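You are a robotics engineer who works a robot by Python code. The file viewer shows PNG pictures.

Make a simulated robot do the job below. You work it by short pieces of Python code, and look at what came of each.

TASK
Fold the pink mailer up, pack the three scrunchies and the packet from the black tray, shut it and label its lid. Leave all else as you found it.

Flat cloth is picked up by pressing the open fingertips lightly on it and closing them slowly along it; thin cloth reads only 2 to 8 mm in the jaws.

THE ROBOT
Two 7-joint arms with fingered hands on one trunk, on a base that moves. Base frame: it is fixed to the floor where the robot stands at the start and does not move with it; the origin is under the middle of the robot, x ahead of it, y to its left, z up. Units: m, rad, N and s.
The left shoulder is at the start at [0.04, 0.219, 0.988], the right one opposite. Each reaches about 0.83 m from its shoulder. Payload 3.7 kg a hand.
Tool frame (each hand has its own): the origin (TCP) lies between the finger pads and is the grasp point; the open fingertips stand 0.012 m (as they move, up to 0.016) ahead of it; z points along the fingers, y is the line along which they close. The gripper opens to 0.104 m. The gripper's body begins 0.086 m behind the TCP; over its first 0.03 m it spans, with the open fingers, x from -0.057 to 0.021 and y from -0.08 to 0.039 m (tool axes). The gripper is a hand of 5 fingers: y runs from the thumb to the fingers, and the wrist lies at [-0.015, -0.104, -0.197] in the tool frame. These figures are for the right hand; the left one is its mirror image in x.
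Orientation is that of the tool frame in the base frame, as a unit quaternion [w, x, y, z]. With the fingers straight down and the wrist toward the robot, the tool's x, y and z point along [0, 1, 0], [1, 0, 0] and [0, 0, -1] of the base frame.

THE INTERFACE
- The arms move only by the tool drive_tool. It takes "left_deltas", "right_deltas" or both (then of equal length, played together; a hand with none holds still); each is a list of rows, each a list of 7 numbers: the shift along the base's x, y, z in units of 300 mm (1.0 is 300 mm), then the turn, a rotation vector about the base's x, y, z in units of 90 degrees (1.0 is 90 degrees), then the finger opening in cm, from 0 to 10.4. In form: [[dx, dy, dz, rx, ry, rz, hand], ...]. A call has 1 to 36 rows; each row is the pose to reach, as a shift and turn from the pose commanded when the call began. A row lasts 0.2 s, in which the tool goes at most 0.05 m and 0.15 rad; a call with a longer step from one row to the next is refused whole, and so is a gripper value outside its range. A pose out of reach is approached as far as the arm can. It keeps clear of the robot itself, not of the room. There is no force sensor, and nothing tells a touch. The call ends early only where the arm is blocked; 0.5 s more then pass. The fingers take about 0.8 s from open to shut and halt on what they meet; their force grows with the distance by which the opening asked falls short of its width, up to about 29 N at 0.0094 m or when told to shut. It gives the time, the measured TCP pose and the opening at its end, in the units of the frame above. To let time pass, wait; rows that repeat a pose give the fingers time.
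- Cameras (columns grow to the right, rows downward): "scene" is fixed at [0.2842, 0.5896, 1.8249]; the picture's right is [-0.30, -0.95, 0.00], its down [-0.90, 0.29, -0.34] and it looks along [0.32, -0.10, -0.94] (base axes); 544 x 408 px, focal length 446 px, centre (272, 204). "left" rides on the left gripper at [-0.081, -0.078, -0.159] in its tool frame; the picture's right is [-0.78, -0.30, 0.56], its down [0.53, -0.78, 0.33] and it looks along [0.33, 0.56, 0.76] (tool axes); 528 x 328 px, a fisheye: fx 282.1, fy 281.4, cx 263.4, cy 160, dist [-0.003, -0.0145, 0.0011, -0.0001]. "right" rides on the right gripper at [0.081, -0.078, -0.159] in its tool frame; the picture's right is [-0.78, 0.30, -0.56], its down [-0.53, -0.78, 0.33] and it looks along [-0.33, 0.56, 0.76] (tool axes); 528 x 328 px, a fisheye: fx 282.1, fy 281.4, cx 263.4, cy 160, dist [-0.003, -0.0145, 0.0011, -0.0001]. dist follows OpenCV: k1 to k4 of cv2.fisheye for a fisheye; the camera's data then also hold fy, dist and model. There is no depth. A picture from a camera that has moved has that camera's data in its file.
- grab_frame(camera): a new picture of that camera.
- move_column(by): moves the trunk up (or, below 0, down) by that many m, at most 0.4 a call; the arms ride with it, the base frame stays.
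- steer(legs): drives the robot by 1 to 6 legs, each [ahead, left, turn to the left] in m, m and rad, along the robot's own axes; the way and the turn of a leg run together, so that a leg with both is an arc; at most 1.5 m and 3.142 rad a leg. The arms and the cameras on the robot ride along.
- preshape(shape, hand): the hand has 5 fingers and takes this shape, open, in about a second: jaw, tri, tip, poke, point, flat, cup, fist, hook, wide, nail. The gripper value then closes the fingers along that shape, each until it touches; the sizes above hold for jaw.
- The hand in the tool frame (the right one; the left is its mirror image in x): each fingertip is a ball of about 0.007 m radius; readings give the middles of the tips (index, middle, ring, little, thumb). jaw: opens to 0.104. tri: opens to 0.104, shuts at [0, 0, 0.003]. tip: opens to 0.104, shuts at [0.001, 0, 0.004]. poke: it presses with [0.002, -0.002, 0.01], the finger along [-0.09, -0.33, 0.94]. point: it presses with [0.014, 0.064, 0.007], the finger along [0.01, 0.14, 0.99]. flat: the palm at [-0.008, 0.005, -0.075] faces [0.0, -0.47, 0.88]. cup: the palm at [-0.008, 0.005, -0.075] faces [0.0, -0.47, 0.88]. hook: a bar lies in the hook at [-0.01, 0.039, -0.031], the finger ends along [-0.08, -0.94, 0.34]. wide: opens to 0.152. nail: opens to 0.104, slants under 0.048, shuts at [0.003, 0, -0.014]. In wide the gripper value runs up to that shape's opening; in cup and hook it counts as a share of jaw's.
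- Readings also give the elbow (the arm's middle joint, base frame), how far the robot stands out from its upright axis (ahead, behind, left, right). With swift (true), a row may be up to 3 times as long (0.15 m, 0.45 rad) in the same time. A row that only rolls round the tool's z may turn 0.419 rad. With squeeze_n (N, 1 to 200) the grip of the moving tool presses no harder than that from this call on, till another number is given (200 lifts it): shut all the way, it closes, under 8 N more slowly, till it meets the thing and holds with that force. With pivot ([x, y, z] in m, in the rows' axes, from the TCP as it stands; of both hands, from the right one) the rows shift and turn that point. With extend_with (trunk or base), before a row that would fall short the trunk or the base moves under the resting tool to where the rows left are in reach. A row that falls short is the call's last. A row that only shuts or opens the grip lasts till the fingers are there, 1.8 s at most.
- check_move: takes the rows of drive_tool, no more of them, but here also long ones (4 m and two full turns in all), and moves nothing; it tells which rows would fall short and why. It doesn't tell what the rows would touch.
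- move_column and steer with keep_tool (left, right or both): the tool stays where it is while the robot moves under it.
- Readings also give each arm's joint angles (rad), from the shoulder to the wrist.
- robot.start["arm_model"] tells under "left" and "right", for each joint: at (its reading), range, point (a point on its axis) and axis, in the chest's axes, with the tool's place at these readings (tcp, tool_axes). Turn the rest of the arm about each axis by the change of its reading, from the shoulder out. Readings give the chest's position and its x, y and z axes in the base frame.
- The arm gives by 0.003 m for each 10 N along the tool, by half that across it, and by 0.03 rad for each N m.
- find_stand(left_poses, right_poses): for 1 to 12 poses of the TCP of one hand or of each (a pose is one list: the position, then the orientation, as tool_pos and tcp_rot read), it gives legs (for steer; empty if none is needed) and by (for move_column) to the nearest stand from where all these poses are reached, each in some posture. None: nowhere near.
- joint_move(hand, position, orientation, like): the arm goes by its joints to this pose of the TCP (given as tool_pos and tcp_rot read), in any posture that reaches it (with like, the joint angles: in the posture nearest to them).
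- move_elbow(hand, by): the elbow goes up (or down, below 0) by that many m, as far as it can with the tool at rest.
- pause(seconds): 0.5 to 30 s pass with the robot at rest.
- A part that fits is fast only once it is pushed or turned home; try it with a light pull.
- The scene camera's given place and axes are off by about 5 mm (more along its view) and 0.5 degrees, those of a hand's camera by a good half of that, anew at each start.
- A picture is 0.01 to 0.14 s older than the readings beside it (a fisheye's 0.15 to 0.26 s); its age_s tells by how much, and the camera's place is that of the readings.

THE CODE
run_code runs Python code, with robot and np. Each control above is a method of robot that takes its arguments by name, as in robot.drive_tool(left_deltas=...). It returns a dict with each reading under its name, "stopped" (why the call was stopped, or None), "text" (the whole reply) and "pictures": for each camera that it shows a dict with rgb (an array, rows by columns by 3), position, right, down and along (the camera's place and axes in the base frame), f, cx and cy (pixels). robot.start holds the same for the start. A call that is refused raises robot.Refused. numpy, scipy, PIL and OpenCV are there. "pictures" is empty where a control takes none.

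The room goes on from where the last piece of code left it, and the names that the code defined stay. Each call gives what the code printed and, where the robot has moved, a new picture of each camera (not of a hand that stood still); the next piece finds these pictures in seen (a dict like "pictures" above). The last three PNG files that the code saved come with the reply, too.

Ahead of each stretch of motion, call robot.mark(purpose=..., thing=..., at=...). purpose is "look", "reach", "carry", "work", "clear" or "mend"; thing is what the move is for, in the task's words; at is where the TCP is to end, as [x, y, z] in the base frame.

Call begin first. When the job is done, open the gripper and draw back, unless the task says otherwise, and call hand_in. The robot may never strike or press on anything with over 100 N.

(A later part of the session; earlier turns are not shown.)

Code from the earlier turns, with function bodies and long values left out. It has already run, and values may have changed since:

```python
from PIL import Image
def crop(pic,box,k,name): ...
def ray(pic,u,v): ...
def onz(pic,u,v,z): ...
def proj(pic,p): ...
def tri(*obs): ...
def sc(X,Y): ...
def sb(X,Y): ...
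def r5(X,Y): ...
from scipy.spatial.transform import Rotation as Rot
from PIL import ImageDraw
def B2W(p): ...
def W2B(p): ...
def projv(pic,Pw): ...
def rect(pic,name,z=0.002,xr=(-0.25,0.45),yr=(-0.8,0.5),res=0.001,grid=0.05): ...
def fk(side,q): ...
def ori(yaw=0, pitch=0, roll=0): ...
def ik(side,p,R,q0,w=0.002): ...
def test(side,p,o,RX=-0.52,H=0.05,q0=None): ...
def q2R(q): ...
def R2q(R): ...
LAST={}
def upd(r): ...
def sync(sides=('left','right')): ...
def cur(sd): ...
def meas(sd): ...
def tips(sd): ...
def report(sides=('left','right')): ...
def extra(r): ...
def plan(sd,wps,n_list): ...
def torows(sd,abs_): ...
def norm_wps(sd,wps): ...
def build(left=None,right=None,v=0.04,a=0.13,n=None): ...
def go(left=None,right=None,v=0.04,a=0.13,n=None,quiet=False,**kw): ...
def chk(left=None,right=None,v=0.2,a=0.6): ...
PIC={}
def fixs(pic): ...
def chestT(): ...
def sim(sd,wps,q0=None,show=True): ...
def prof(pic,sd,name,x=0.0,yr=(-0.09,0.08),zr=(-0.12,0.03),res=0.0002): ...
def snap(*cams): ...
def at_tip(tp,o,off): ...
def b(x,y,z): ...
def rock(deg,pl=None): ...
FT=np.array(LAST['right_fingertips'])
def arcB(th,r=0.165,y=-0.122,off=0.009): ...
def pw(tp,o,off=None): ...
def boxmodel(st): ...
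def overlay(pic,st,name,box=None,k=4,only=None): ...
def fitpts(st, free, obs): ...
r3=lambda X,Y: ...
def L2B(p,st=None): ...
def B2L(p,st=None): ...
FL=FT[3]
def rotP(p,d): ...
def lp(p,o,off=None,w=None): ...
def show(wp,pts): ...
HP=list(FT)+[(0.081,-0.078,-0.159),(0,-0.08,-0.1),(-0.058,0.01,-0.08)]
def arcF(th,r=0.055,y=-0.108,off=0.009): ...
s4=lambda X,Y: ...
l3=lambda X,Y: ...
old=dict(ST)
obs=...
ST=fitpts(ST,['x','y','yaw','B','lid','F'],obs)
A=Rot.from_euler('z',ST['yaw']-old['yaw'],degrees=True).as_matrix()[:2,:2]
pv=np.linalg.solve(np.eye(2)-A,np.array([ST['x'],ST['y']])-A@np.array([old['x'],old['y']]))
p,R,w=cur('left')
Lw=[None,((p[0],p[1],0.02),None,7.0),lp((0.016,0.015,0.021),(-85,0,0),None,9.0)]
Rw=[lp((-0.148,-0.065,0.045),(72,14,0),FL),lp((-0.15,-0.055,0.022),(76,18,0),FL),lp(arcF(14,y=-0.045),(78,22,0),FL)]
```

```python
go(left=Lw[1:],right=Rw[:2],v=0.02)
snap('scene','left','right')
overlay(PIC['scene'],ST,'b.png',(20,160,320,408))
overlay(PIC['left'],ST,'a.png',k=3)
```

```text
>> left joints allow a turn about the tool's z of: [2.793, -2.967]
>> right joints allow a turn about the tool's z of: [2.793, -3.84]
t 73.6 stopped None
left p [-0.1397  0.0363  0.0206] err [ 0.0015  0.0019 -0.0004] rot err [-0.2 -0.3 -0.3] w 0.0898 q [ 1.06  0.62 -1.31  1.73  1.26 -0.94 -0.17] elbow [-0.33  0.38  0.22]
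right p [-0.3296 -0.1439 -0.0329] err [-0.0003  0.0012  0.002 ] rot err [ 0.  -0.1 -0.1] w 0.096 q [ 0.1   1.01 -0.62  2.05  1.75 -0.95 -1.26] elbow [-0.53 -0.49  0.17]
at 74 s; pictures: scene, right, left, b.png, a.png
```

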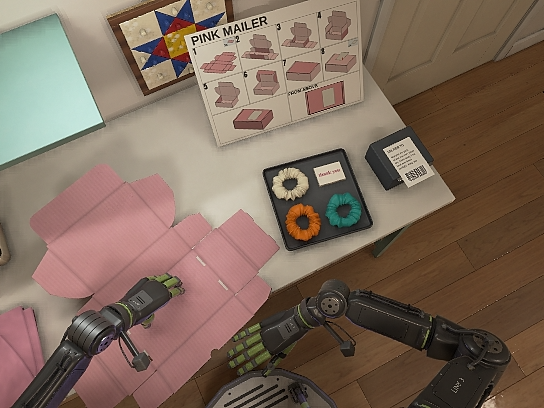

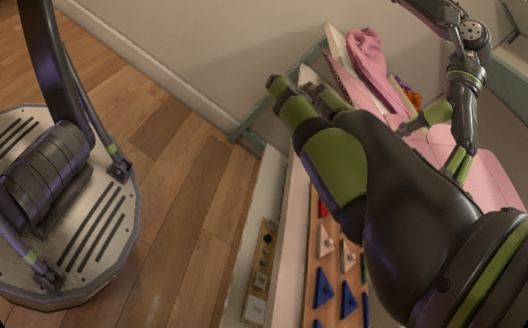

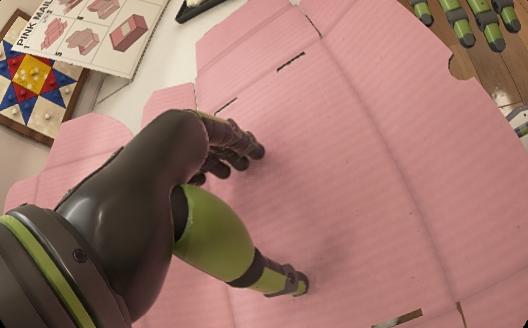

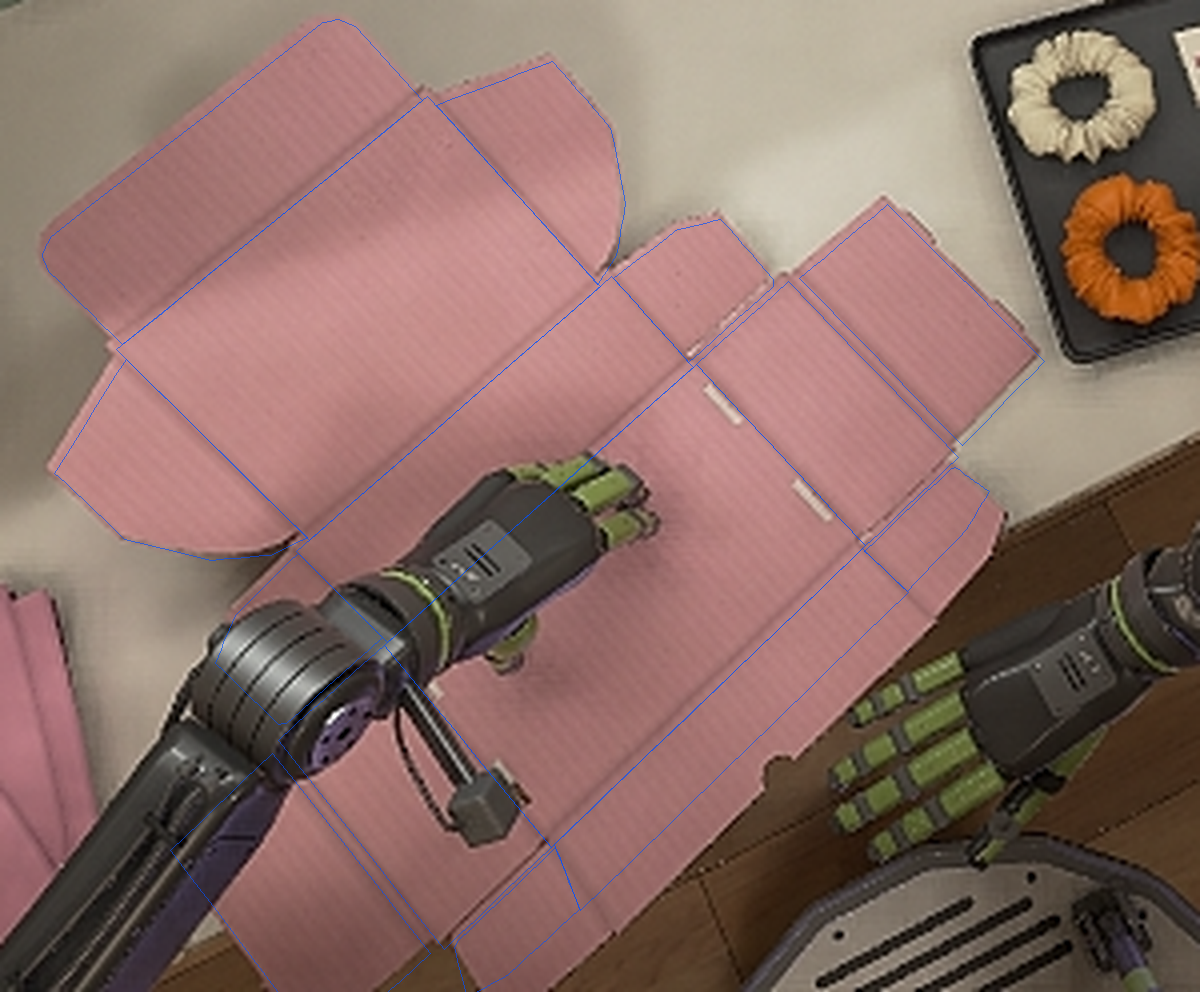

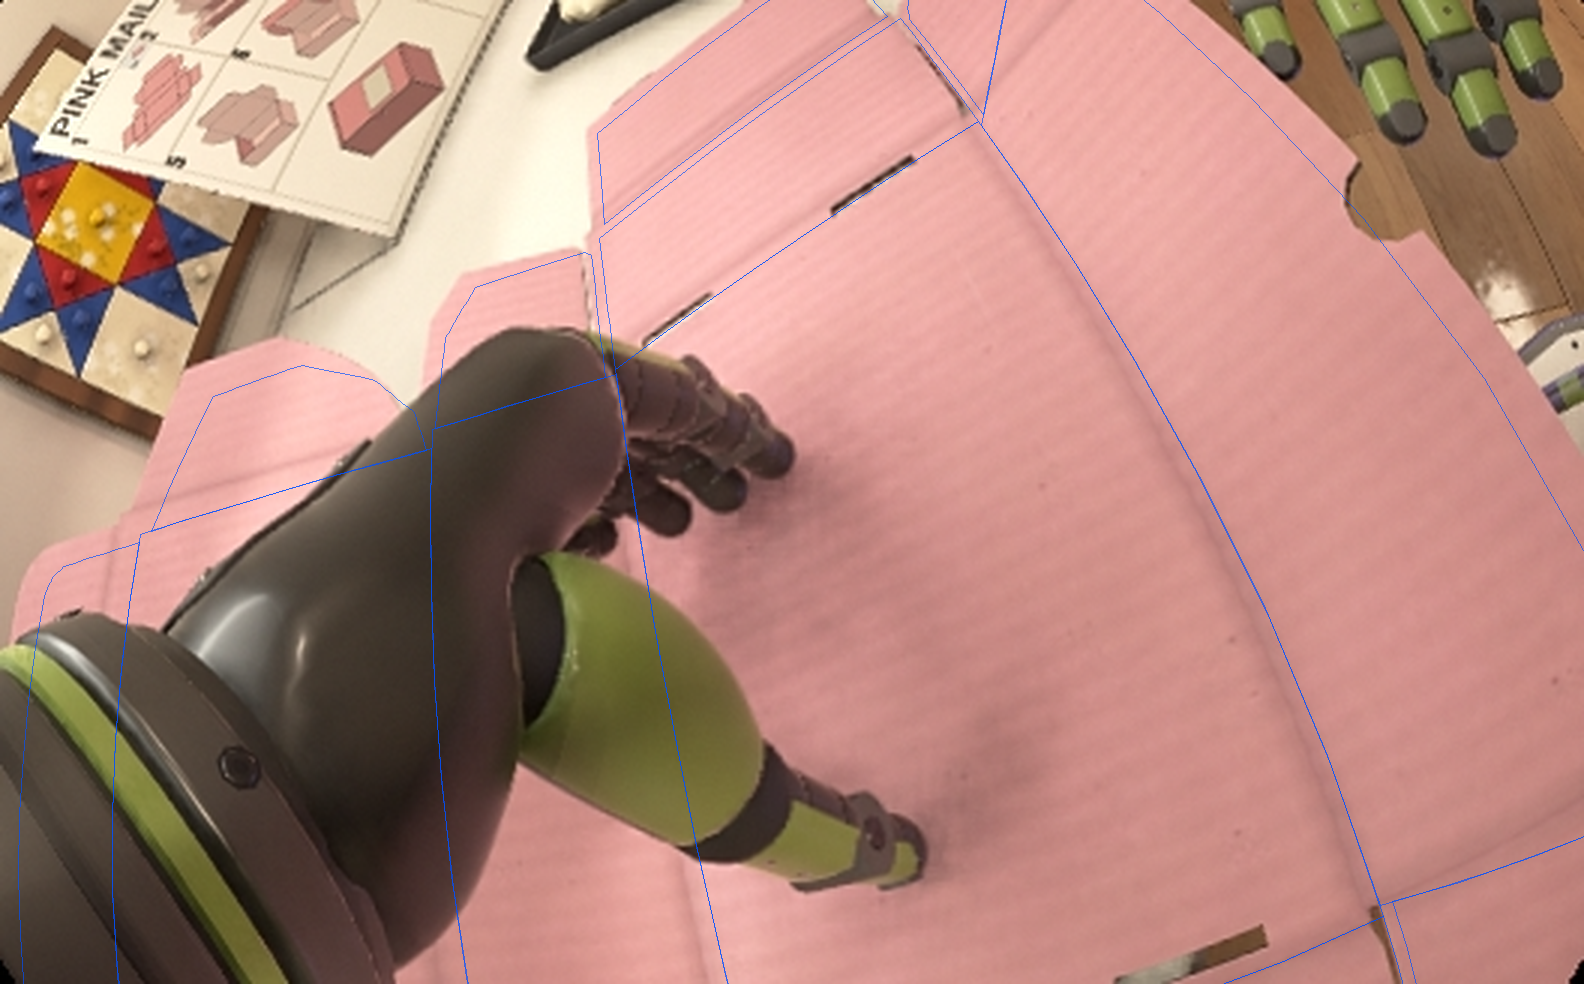

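```python
obs=[s4(864,540)+('base',0),s4(688,355)+('base',1),s4(884,196)+('iR',2),s4(1038,352)+('iR',3),s4(546,838)+('base',3),s4(1003,514)+('eFR',3),s4(934,620)+('F',3),s4(617,933)+('F',2)]
ST=fitpts(ST,['x','y','yaw','F'],obs)
robot.mark(purpose='work',thing='pink mailer front wall',at=list(map(float,B2W(lp(arcF(135,y=-0.04),(80,10,0),FL)[0]))))
Lw=[lp((0.016,0.015,0.0065),(-85,0,0),None,9.0)]
Rw=[lp((-0.143,-0.048,0.008),(78,22,0),FL),lp(arcF(15,0.058,y=-0.04),(80,22,0),FL)]+[lp(arcF(t,0.058,y=-0.04),(80,pt,0),FL) for t,pt in ((35,21),(55,19),(72,17),(90,15))]
go(left=Lw,right=Rw,v=0.015)
snap('scene','left','right')
ST.update(F=90)
overlay(PIC['scene'],ST,'b.png',(20,160,320,408))
overlay(PIC['left'],ST,'a.png',k=3)
print(LAST['left_fingertips'])
```

```text
{'x': -0.1461, 'y': 0.0162, 'yaw': 17.4285, 'F': 23.467} res [-1.  -0.6  0.7  0.4 -0.5  0.3  0.2  0.3 -0.   0.   0.7 -0.4  0.   0.1 -0.1 -0. ]
>> left joints allow a turn about the tool's z of: [2.618, -2.967]
>> right joints allow a turn about the tool's z of: [2.443, -2.793]
t 76.3 stopped None
left p [-0.1339  0.0337  0.0134] err [ 0.0015 -0.0016  0.0069] rot err [-0.5 -0.6  0.4] w 0.0916 q [ 1.05  0.61 -1.31  1.7   1.25 -0.92 -0.18] elbow [-0.33  0.38  0.22]
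right p [-0.2646 -0.1187  0.0059] err [-0.0033 -0.0018  0.0006] rot err [ 0.1 -0.   0.4] w 0.096 q [ 0.43  0.83 -0.7   1.92  1.69 -1.19 -1.1 ] elbow [-0.46 -0.45  0.15]
[[-0.0059, 0.048, 0.0049], [0.0103, 0.0525, 0.0035], [0.0268, 0.0531, 0.0007], [0.0415, 0.0489, -0.0148], [-0.0008, -0.0511, 0.0043]]
at 76 s; pictures: scene, right, left, b.png, a.png
```

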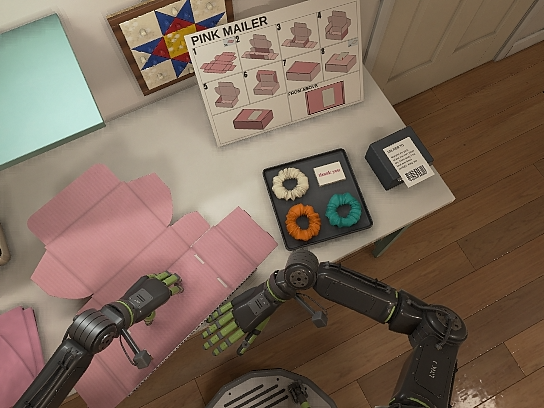

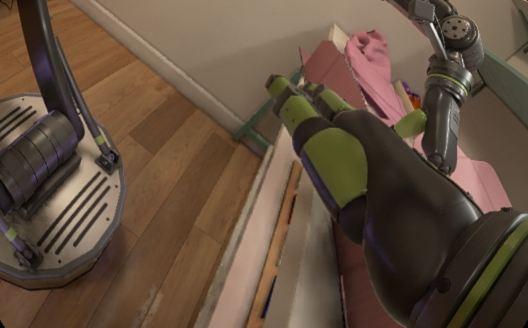

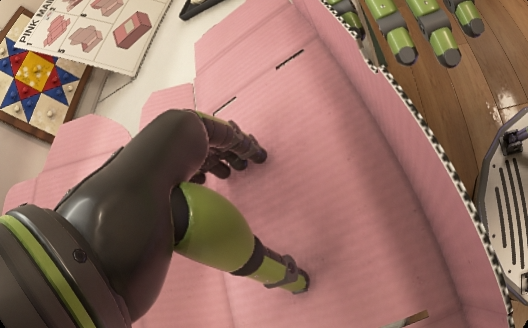

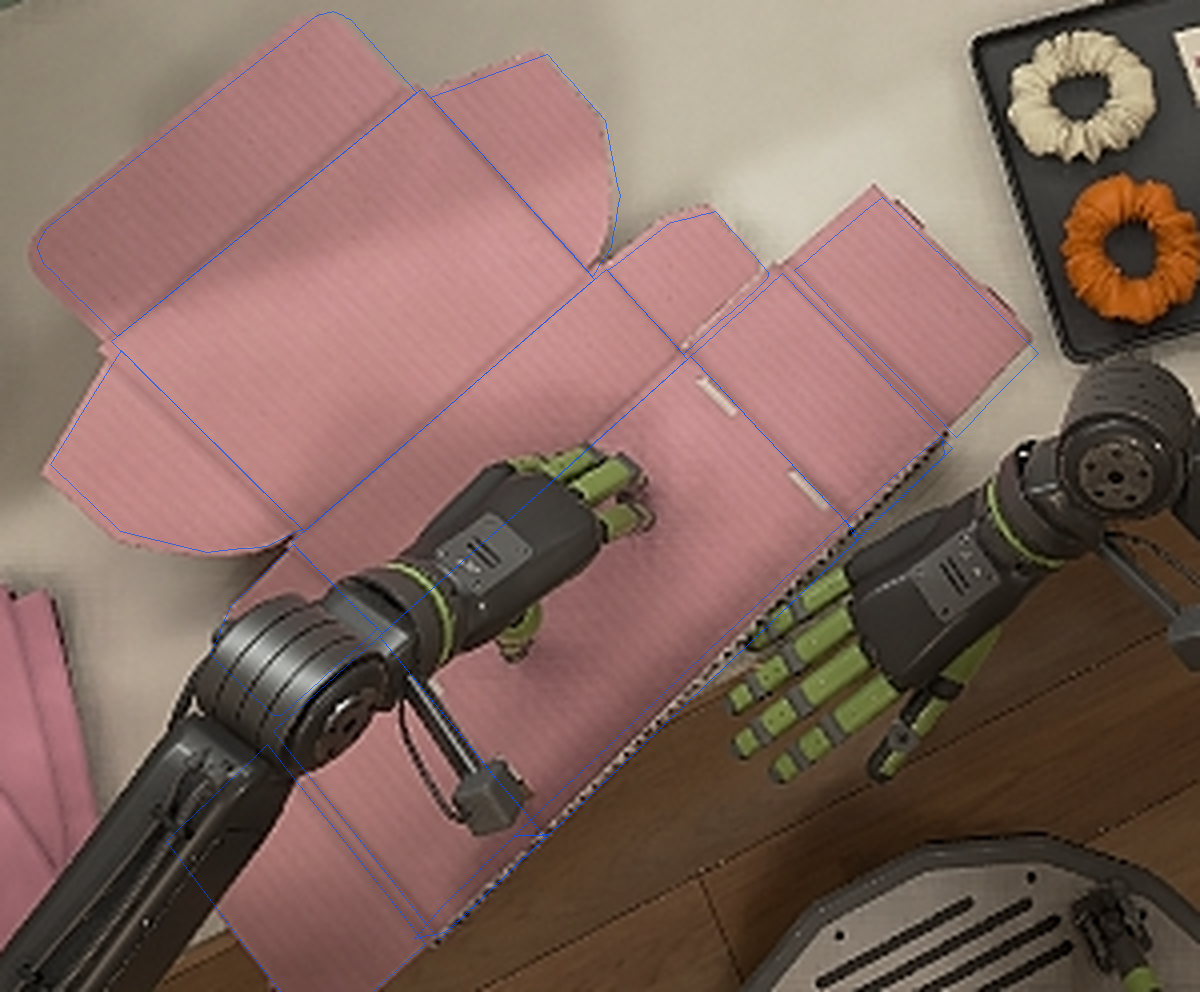

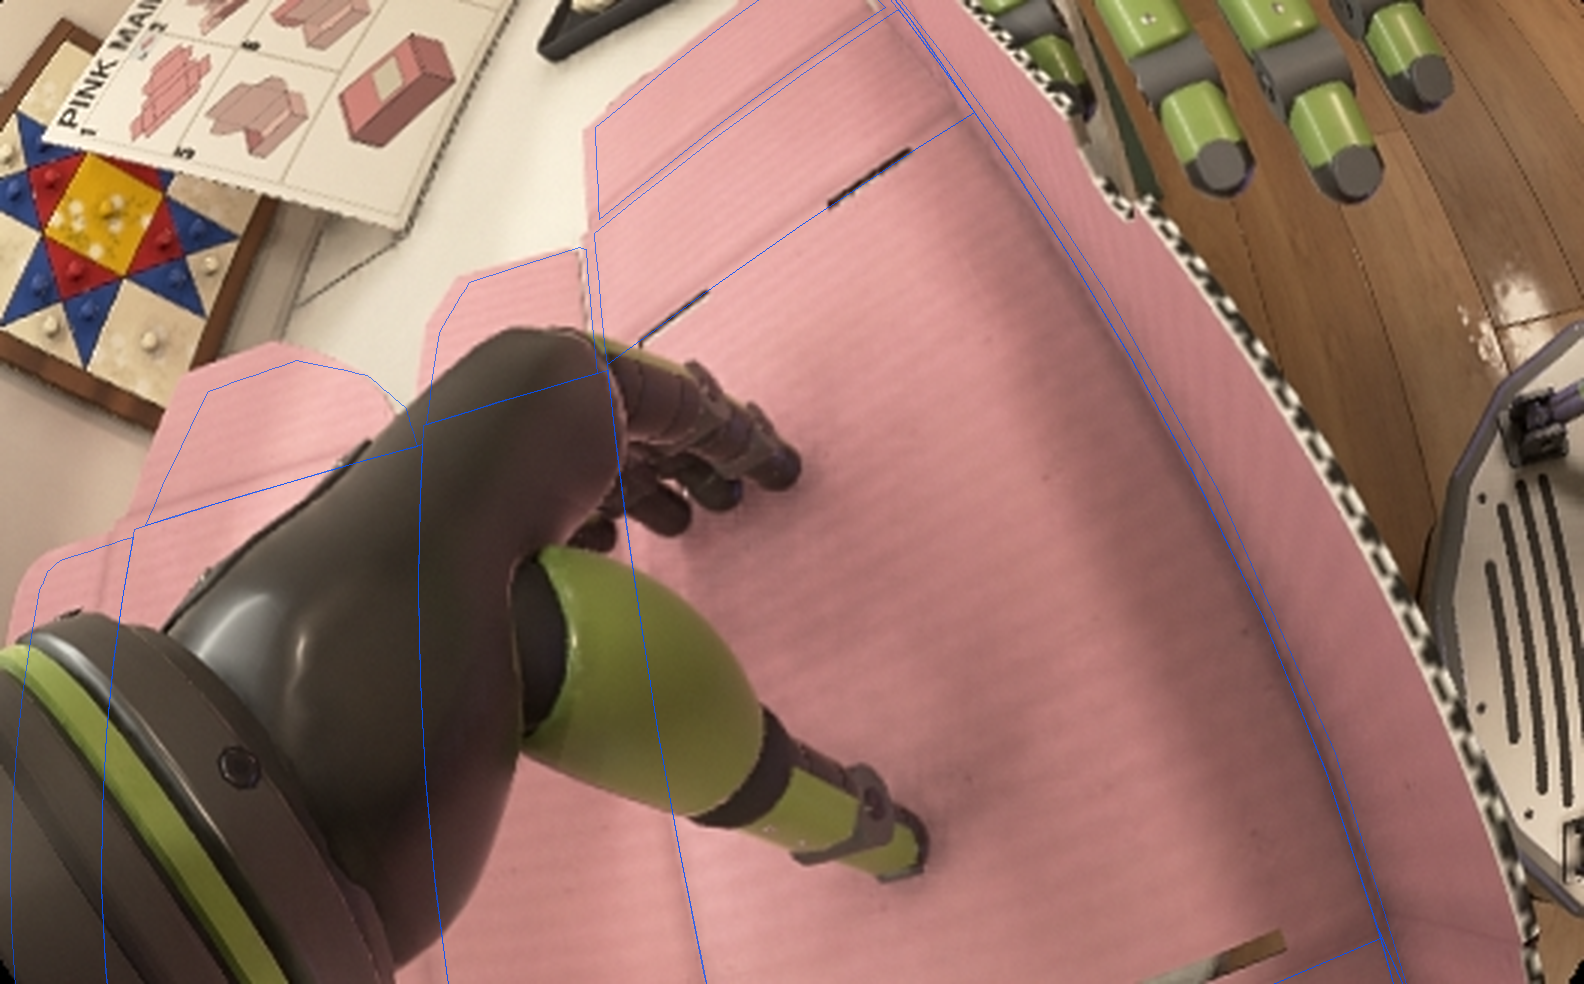

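```python
print(np.array(LAST['right_fingertips'])-FT)
obs=[s4(684,345)+('base',1),s4(874,185)+('iR',2),s4(1031,342)+('iR',3),s4(420,84)+('lid',3),s4(100,346)+('lid',2),s4(42,470)+('dL',4),s4(604,262)+('B',3)]
ST=fitpts(ST,['x','y','yaw','B'],obs)
print(B2L(tips('right')));print(B2L(tips('left')))
ST['F']=80
overlay(PIC['left'],ST,'a.png',k=3)
overlay(PIC['right'],ST,'b.png',(240,0,528,328),k=4)
```

```text
[[ 0.0001 -0.0007 -0.0015]
 [ 0.      0.      0.    ]
 [ 0.0001 -0.0007 -0.0001]
 [ 0.001  -0.0009  0.0006]
 [ 0.002  -0.0011  0.0005]]
{'x': -0.1392, 'y': 0.016, 'yaw': 17.8526, 'B': 36.3303} res [ 0.3  0.4  0.2  0.3  0.3 -0.4  0.  -0.3  0.3 -0.1 -0.7  0.2 -0.3 -0.1]
[[-0.1574 -0.0031  0.0559]
 [-0.1335  0.0035  0.0524]
 [-0.114  -0.0086  0.0545]
 [-0.0975 -0.0379  0.059 ]
 [-0.1946 -0.0412  0.0648]]
[[ 0.0088 -0.0332  0.0091]
 [ 0.0253 -0.0362  0.0106]
 [ 0.0418 -0.0354  0.0135]
 [ 0.056  -0.0297  0.0291]
 [ 0.0053  0.066   0.0085]]
at 76 s; pictures: a.png, b.png
```

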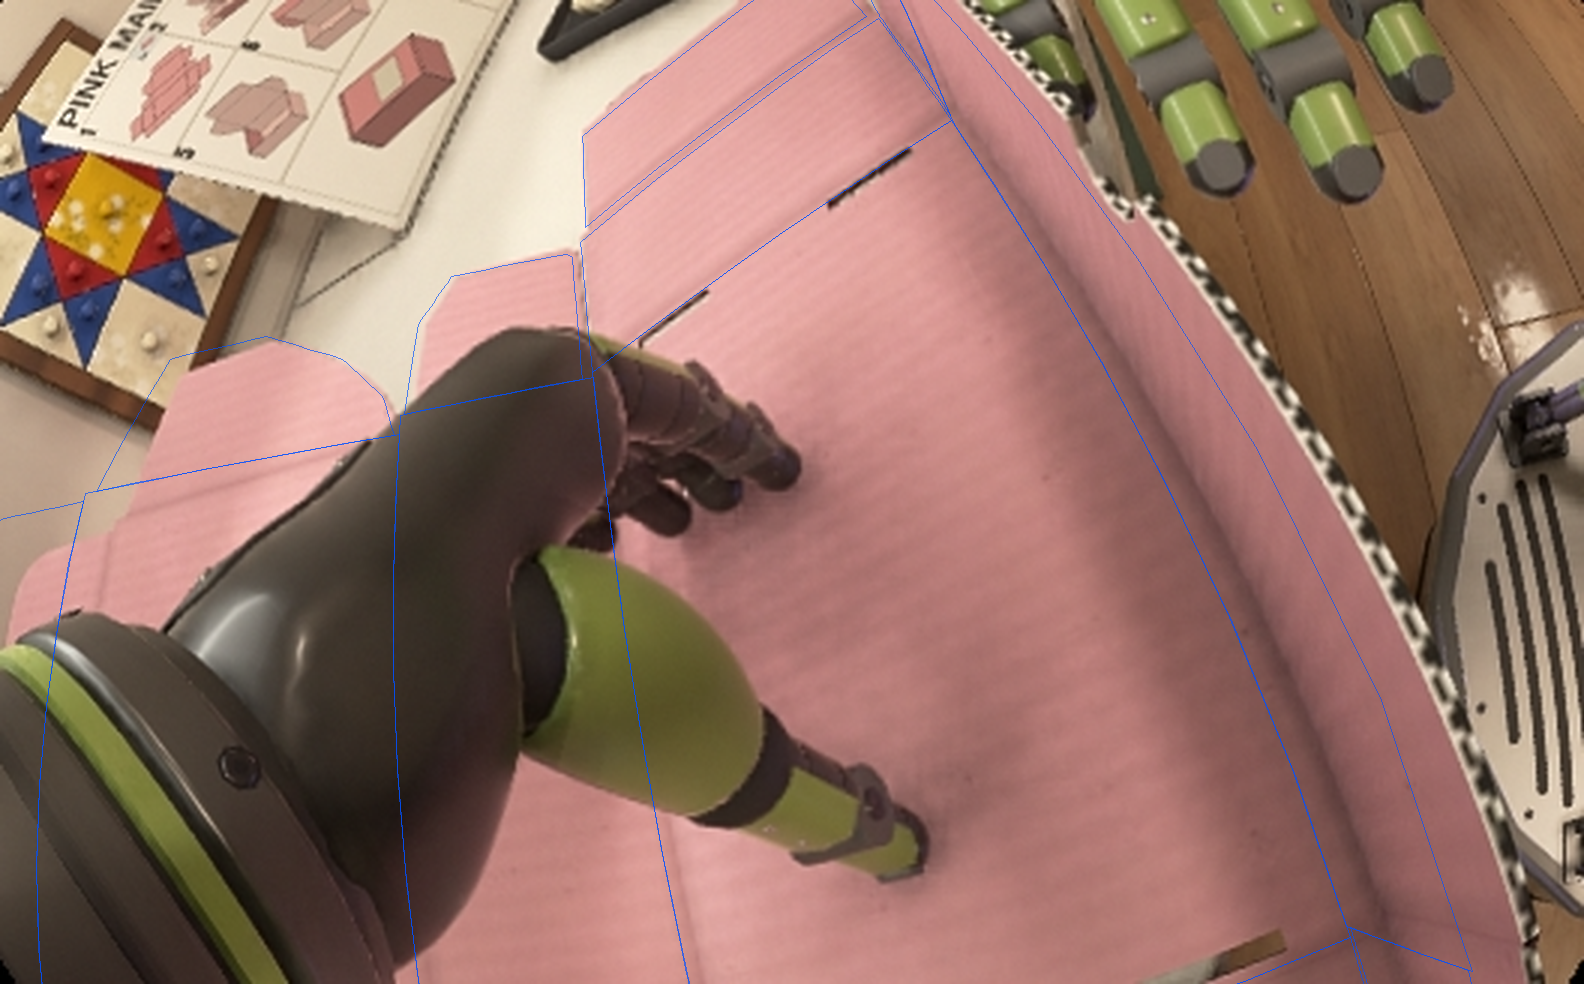

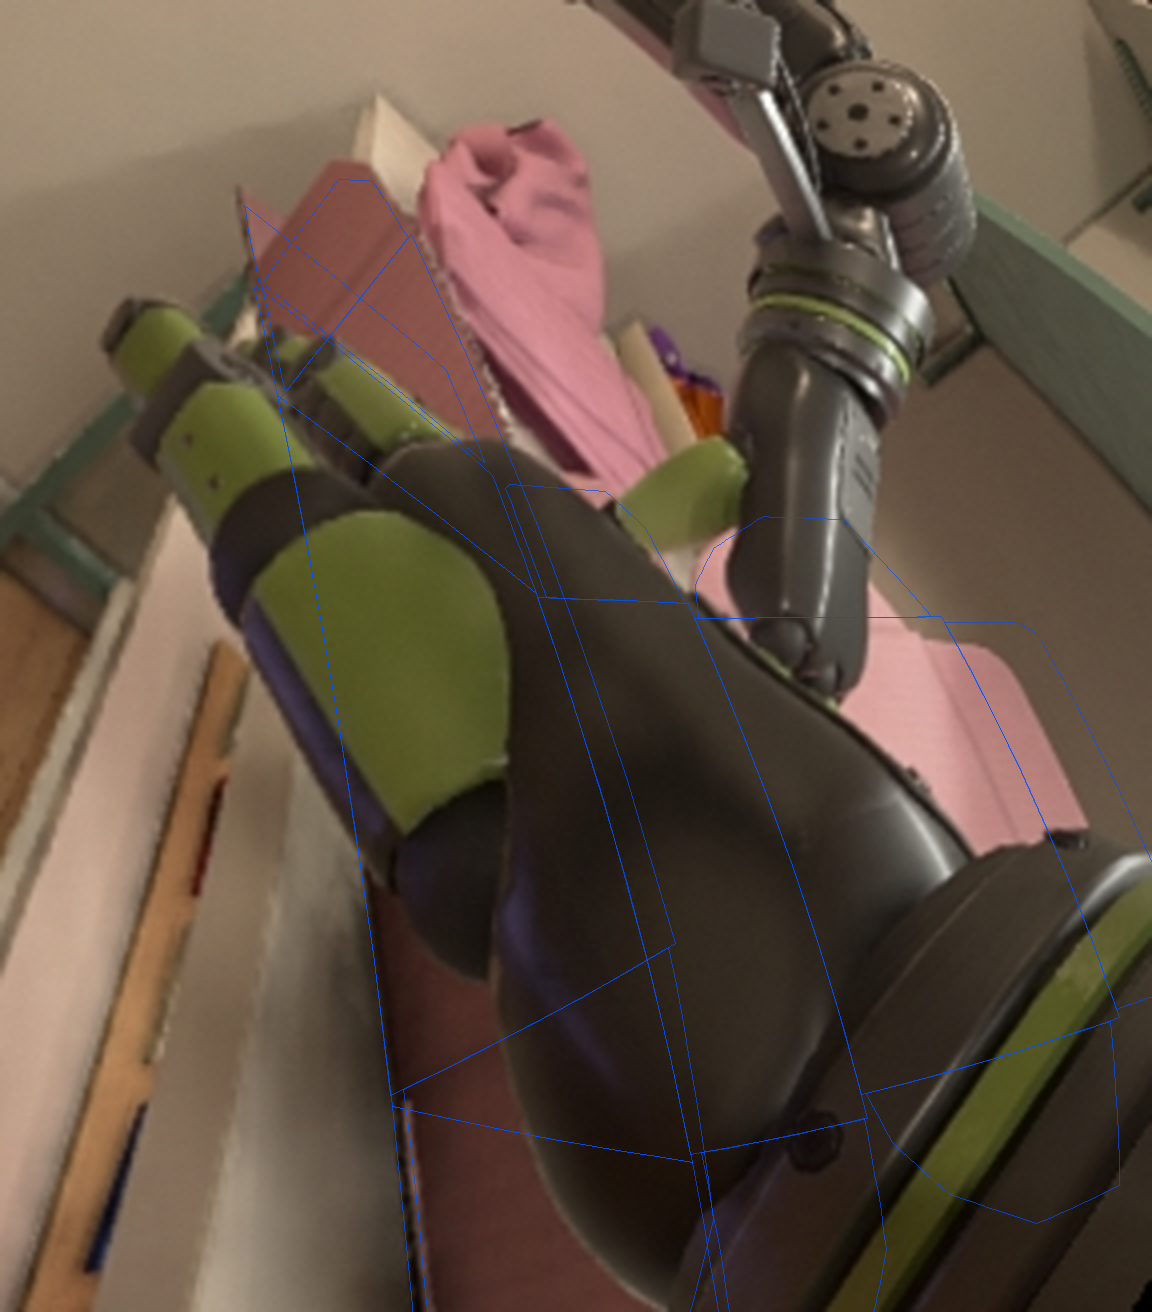

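```python
def marks(pic,pts,name,box,k=6,r=0.007):
    im=Image.fromarray(pic['rgb']).crop(box).resize(((box[2]-box[0])*k,(box[3]-box[1])*k),Image.LANCZOS);d=ImageDraw.Draw(im,'RGBA')
    off=0.5 if pic.get('model')=='fisheye' else 0
    for p in pts:
        w=B2W(p);u,v=proj(pic,w);rr=r/np.linalg.norm(w-pic['position'])*pic['f']*k
        X,Y=(u+off-box[0])*k,(v+off-box[1])*k;d.ellipse([X-rr,Y-rr,X+rr,Y+rr],outline=(255,0,0,255))
    im.save(name)
allt=list(tips('left'))+list(tips('right'))
marks(PIC['scene'],allt,'a.png',(130,260,270,370),k=10)
marks(PIC['left'],allt,'b.png',(170,0,500,328),k=4)
```

```text
at 76 s; pictures: a.png, b.png
```

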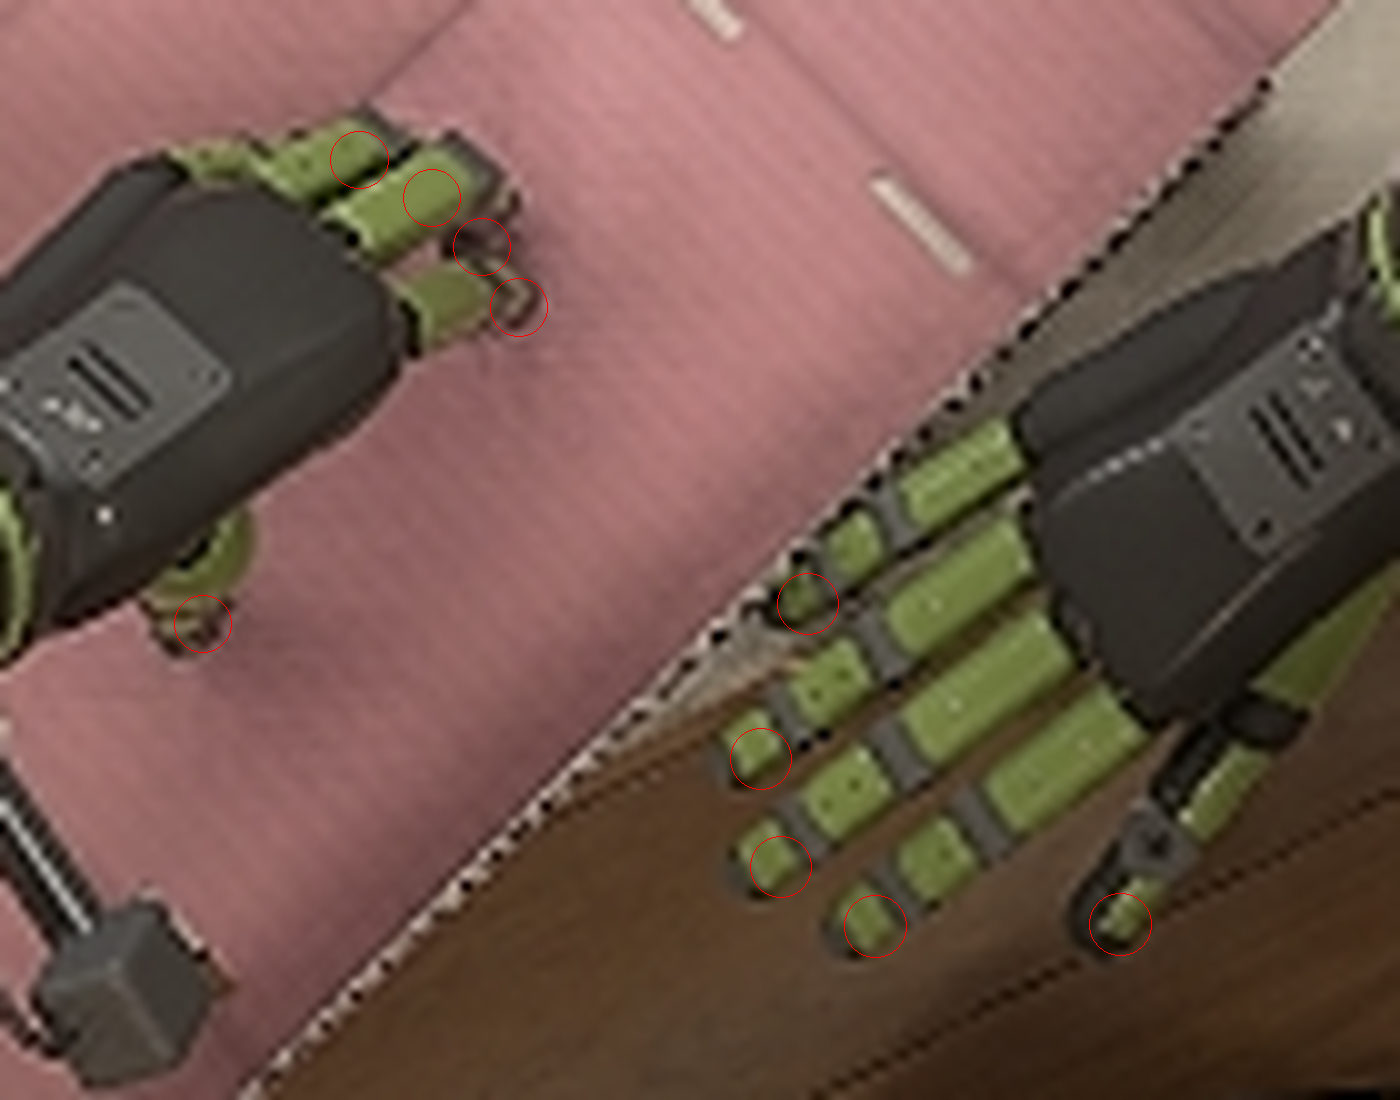

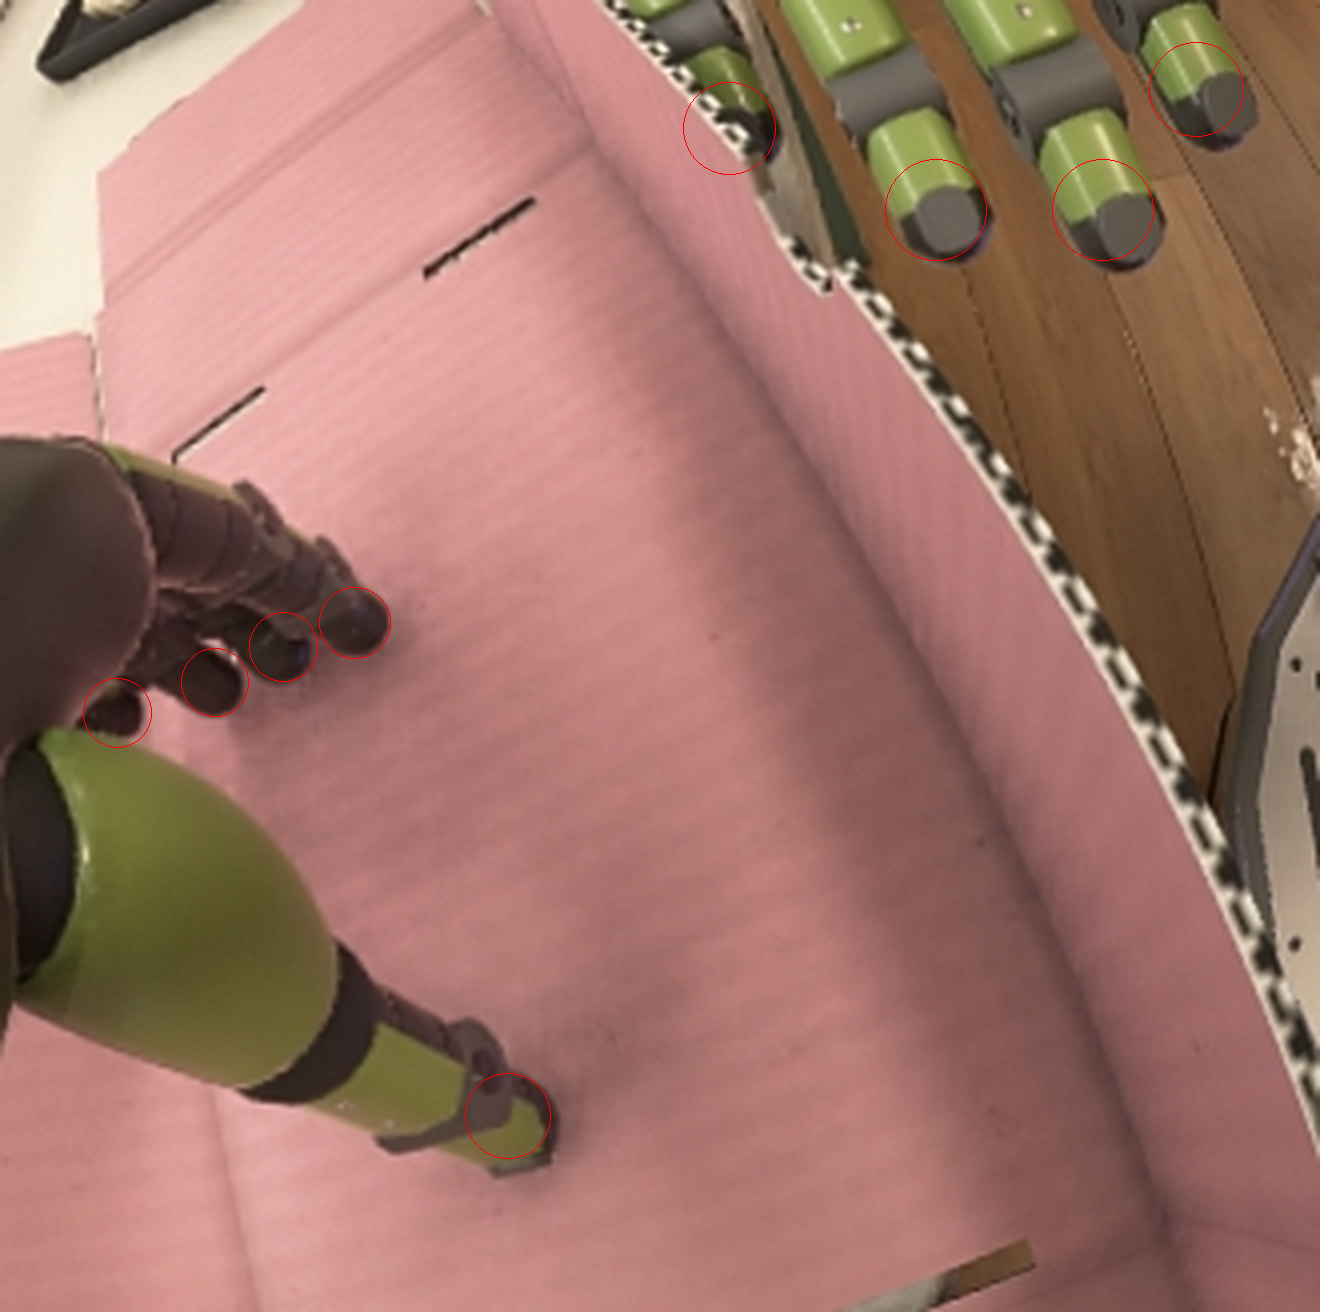

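```python
ST.update(x=-0.143,y=0.016,yaw=18.3,B=30,lid=4)
Rw=[lp(arcF(t,0.056,y=-0.04),(80,pt,0),FL) for t,pt in ((100,14),(115,12),(130,10),(147,8))]
go(right=Rw+[None],v=0.012,n=[0,0,0,0,4])
snap('scene','left','right')
ST.update(F=143)
overlay(PIC['scene'],ST,'b.png',(20,160,320,408))
overlay(PIC['left'],ST,'a.png',k=3)
print(np.array(LAST['right_fingertips'])-FT);print(B2L(tips('right')))
```

```text
>> right joints allow a turn about the tool's z of: [2.618, -2.443]
t 79.2 stopped None
right p [-0.2091 -0.1066 -0.0023] err [-0.0023  0.0023  0.0043] rot err [ 1.  -0.9  0.7] w 0.096 q [ 0.61  0.69 -0.78  1.73  1.58 -1.29 -1.09] elbow [-0.41 -0.41  0.15]
[[ 0.0001 -0.0007 -0.0015]
 [ 0.      0.      0.    ]
 [ 0.0001 -0.0007 -0.0001]
 [ 0.0004  0.0012 -0.0021]
 [ 0.002  -0.0011  0.0005]]
[[-0.0989 -0.0039  0.0379]
 [-0.075   0.0025  0.0337]
 [-0.0554 -0.0091  0.037 ]
 [-0.0378 -0.036   0.0477]
 [-0.1357 -0.0412  0.0509]]
at 79 s; pictures: scene, right, b.png, a.png
```

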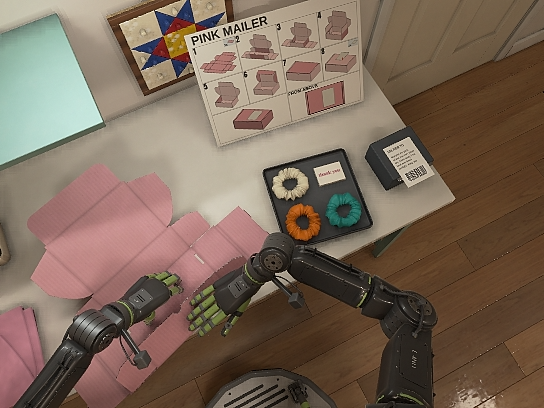

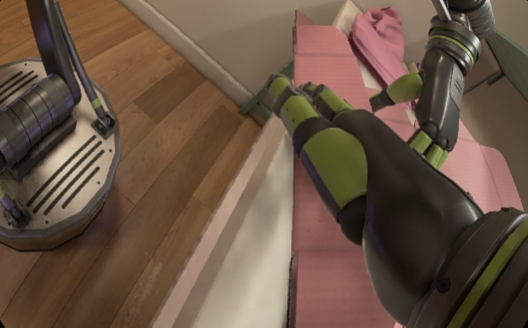

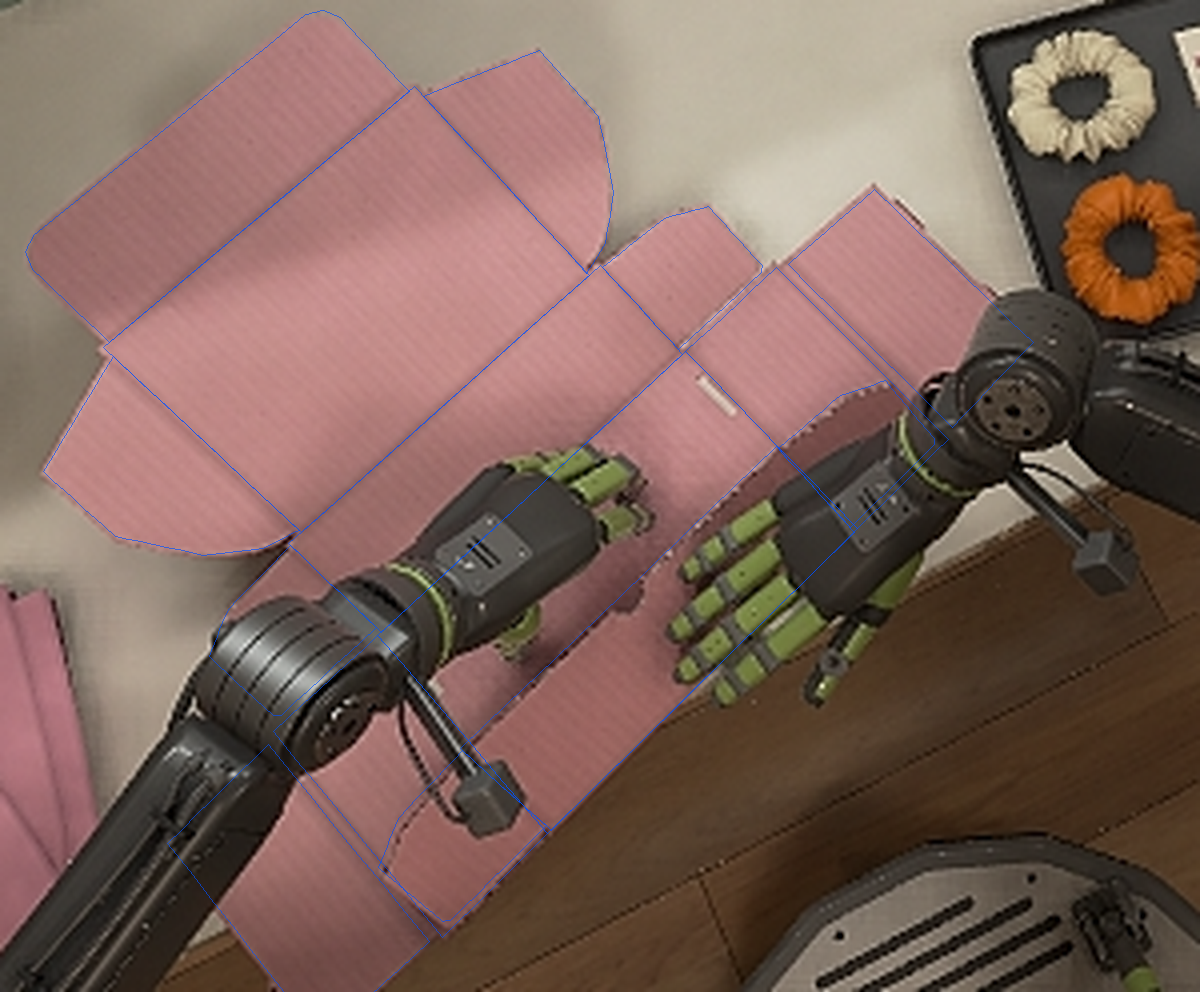

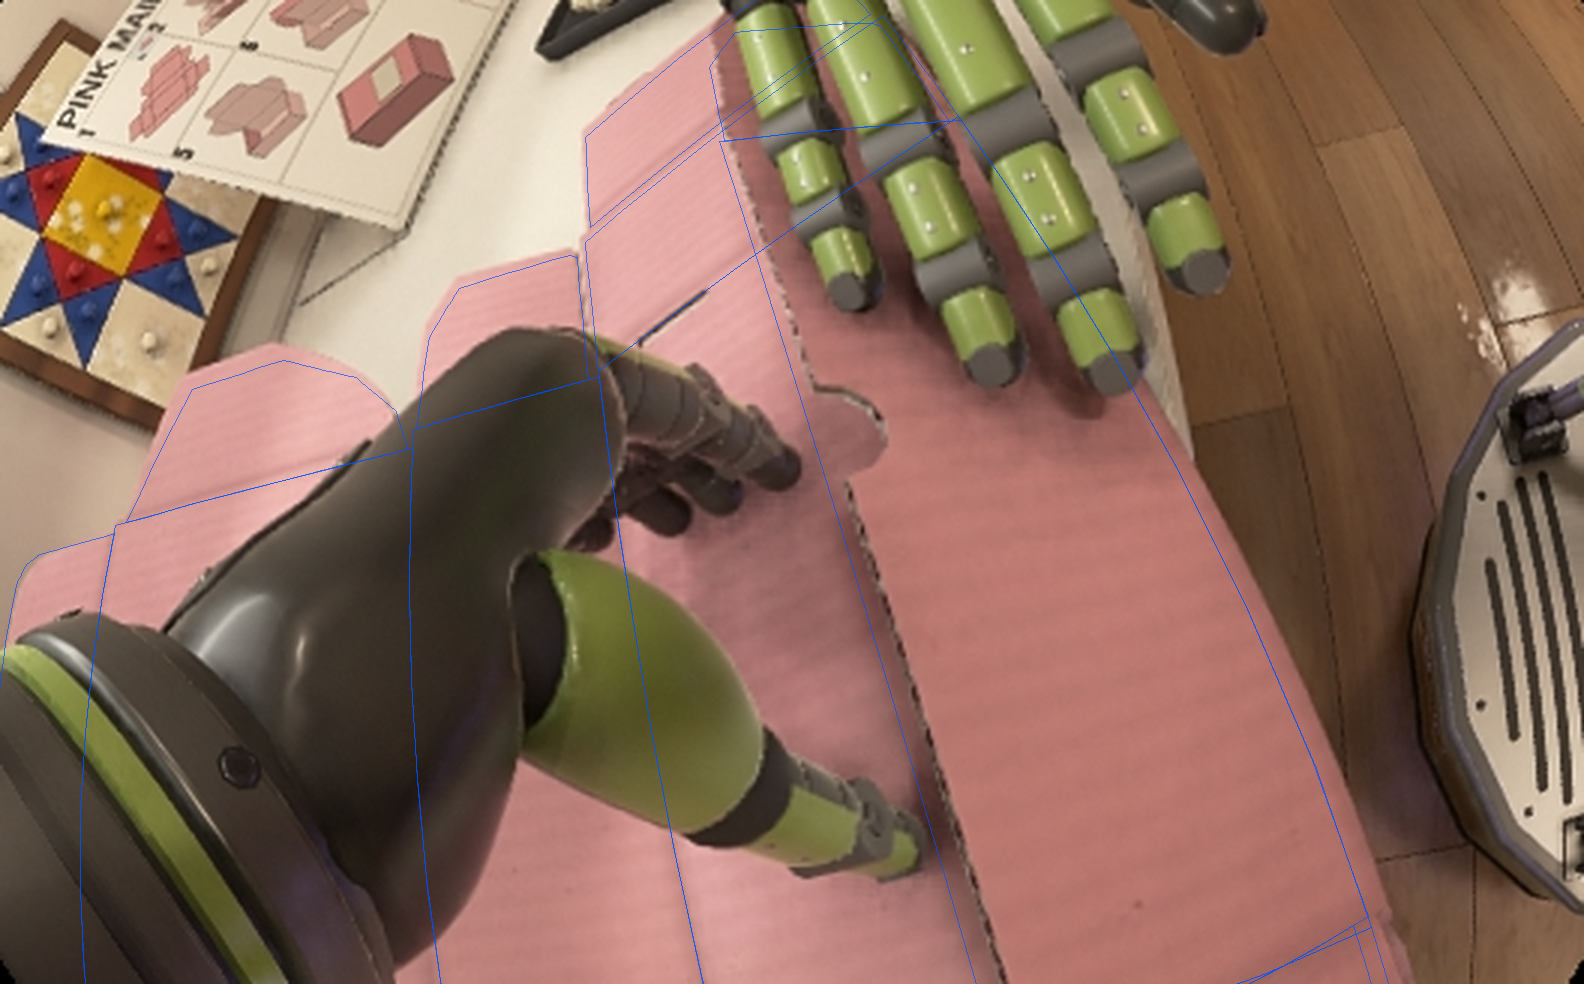

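```python
Rw=[lp(arcF(t,0.056,y=y),(80,pt,0),FL) for t,pt,y in ((120,10,-0.04),(95,12,-0.045),(72,12,-0.06),(52,12,-0.08))]
go(right=Rw+[None],v=0.015,n=[0,0,0,0,3])
snap('scene','left','right')
ST.update(F=90)
overlay(PIC['scene'],ST,'b.png',(20,160,320,408))
overlay(PIC['left'],ST,'a.png',k=3)
```

```text
>> right joints allow a turn about the tool's z of: [2.443, -2.618]
t 82.6 stopped None
right p [-0.2738 -0.1685 -0.0095] err [0.0003 0.0013 0.0013] rot err [0.2 0.1 0.1] w 0.096 q [ 0.38  0.95 -0.68  1.91  1.75 -1.19 -1.22] elbow [-0.48 -0.47  0.17]
at 83 s; pictures: scene, right, b.png, a.png
```

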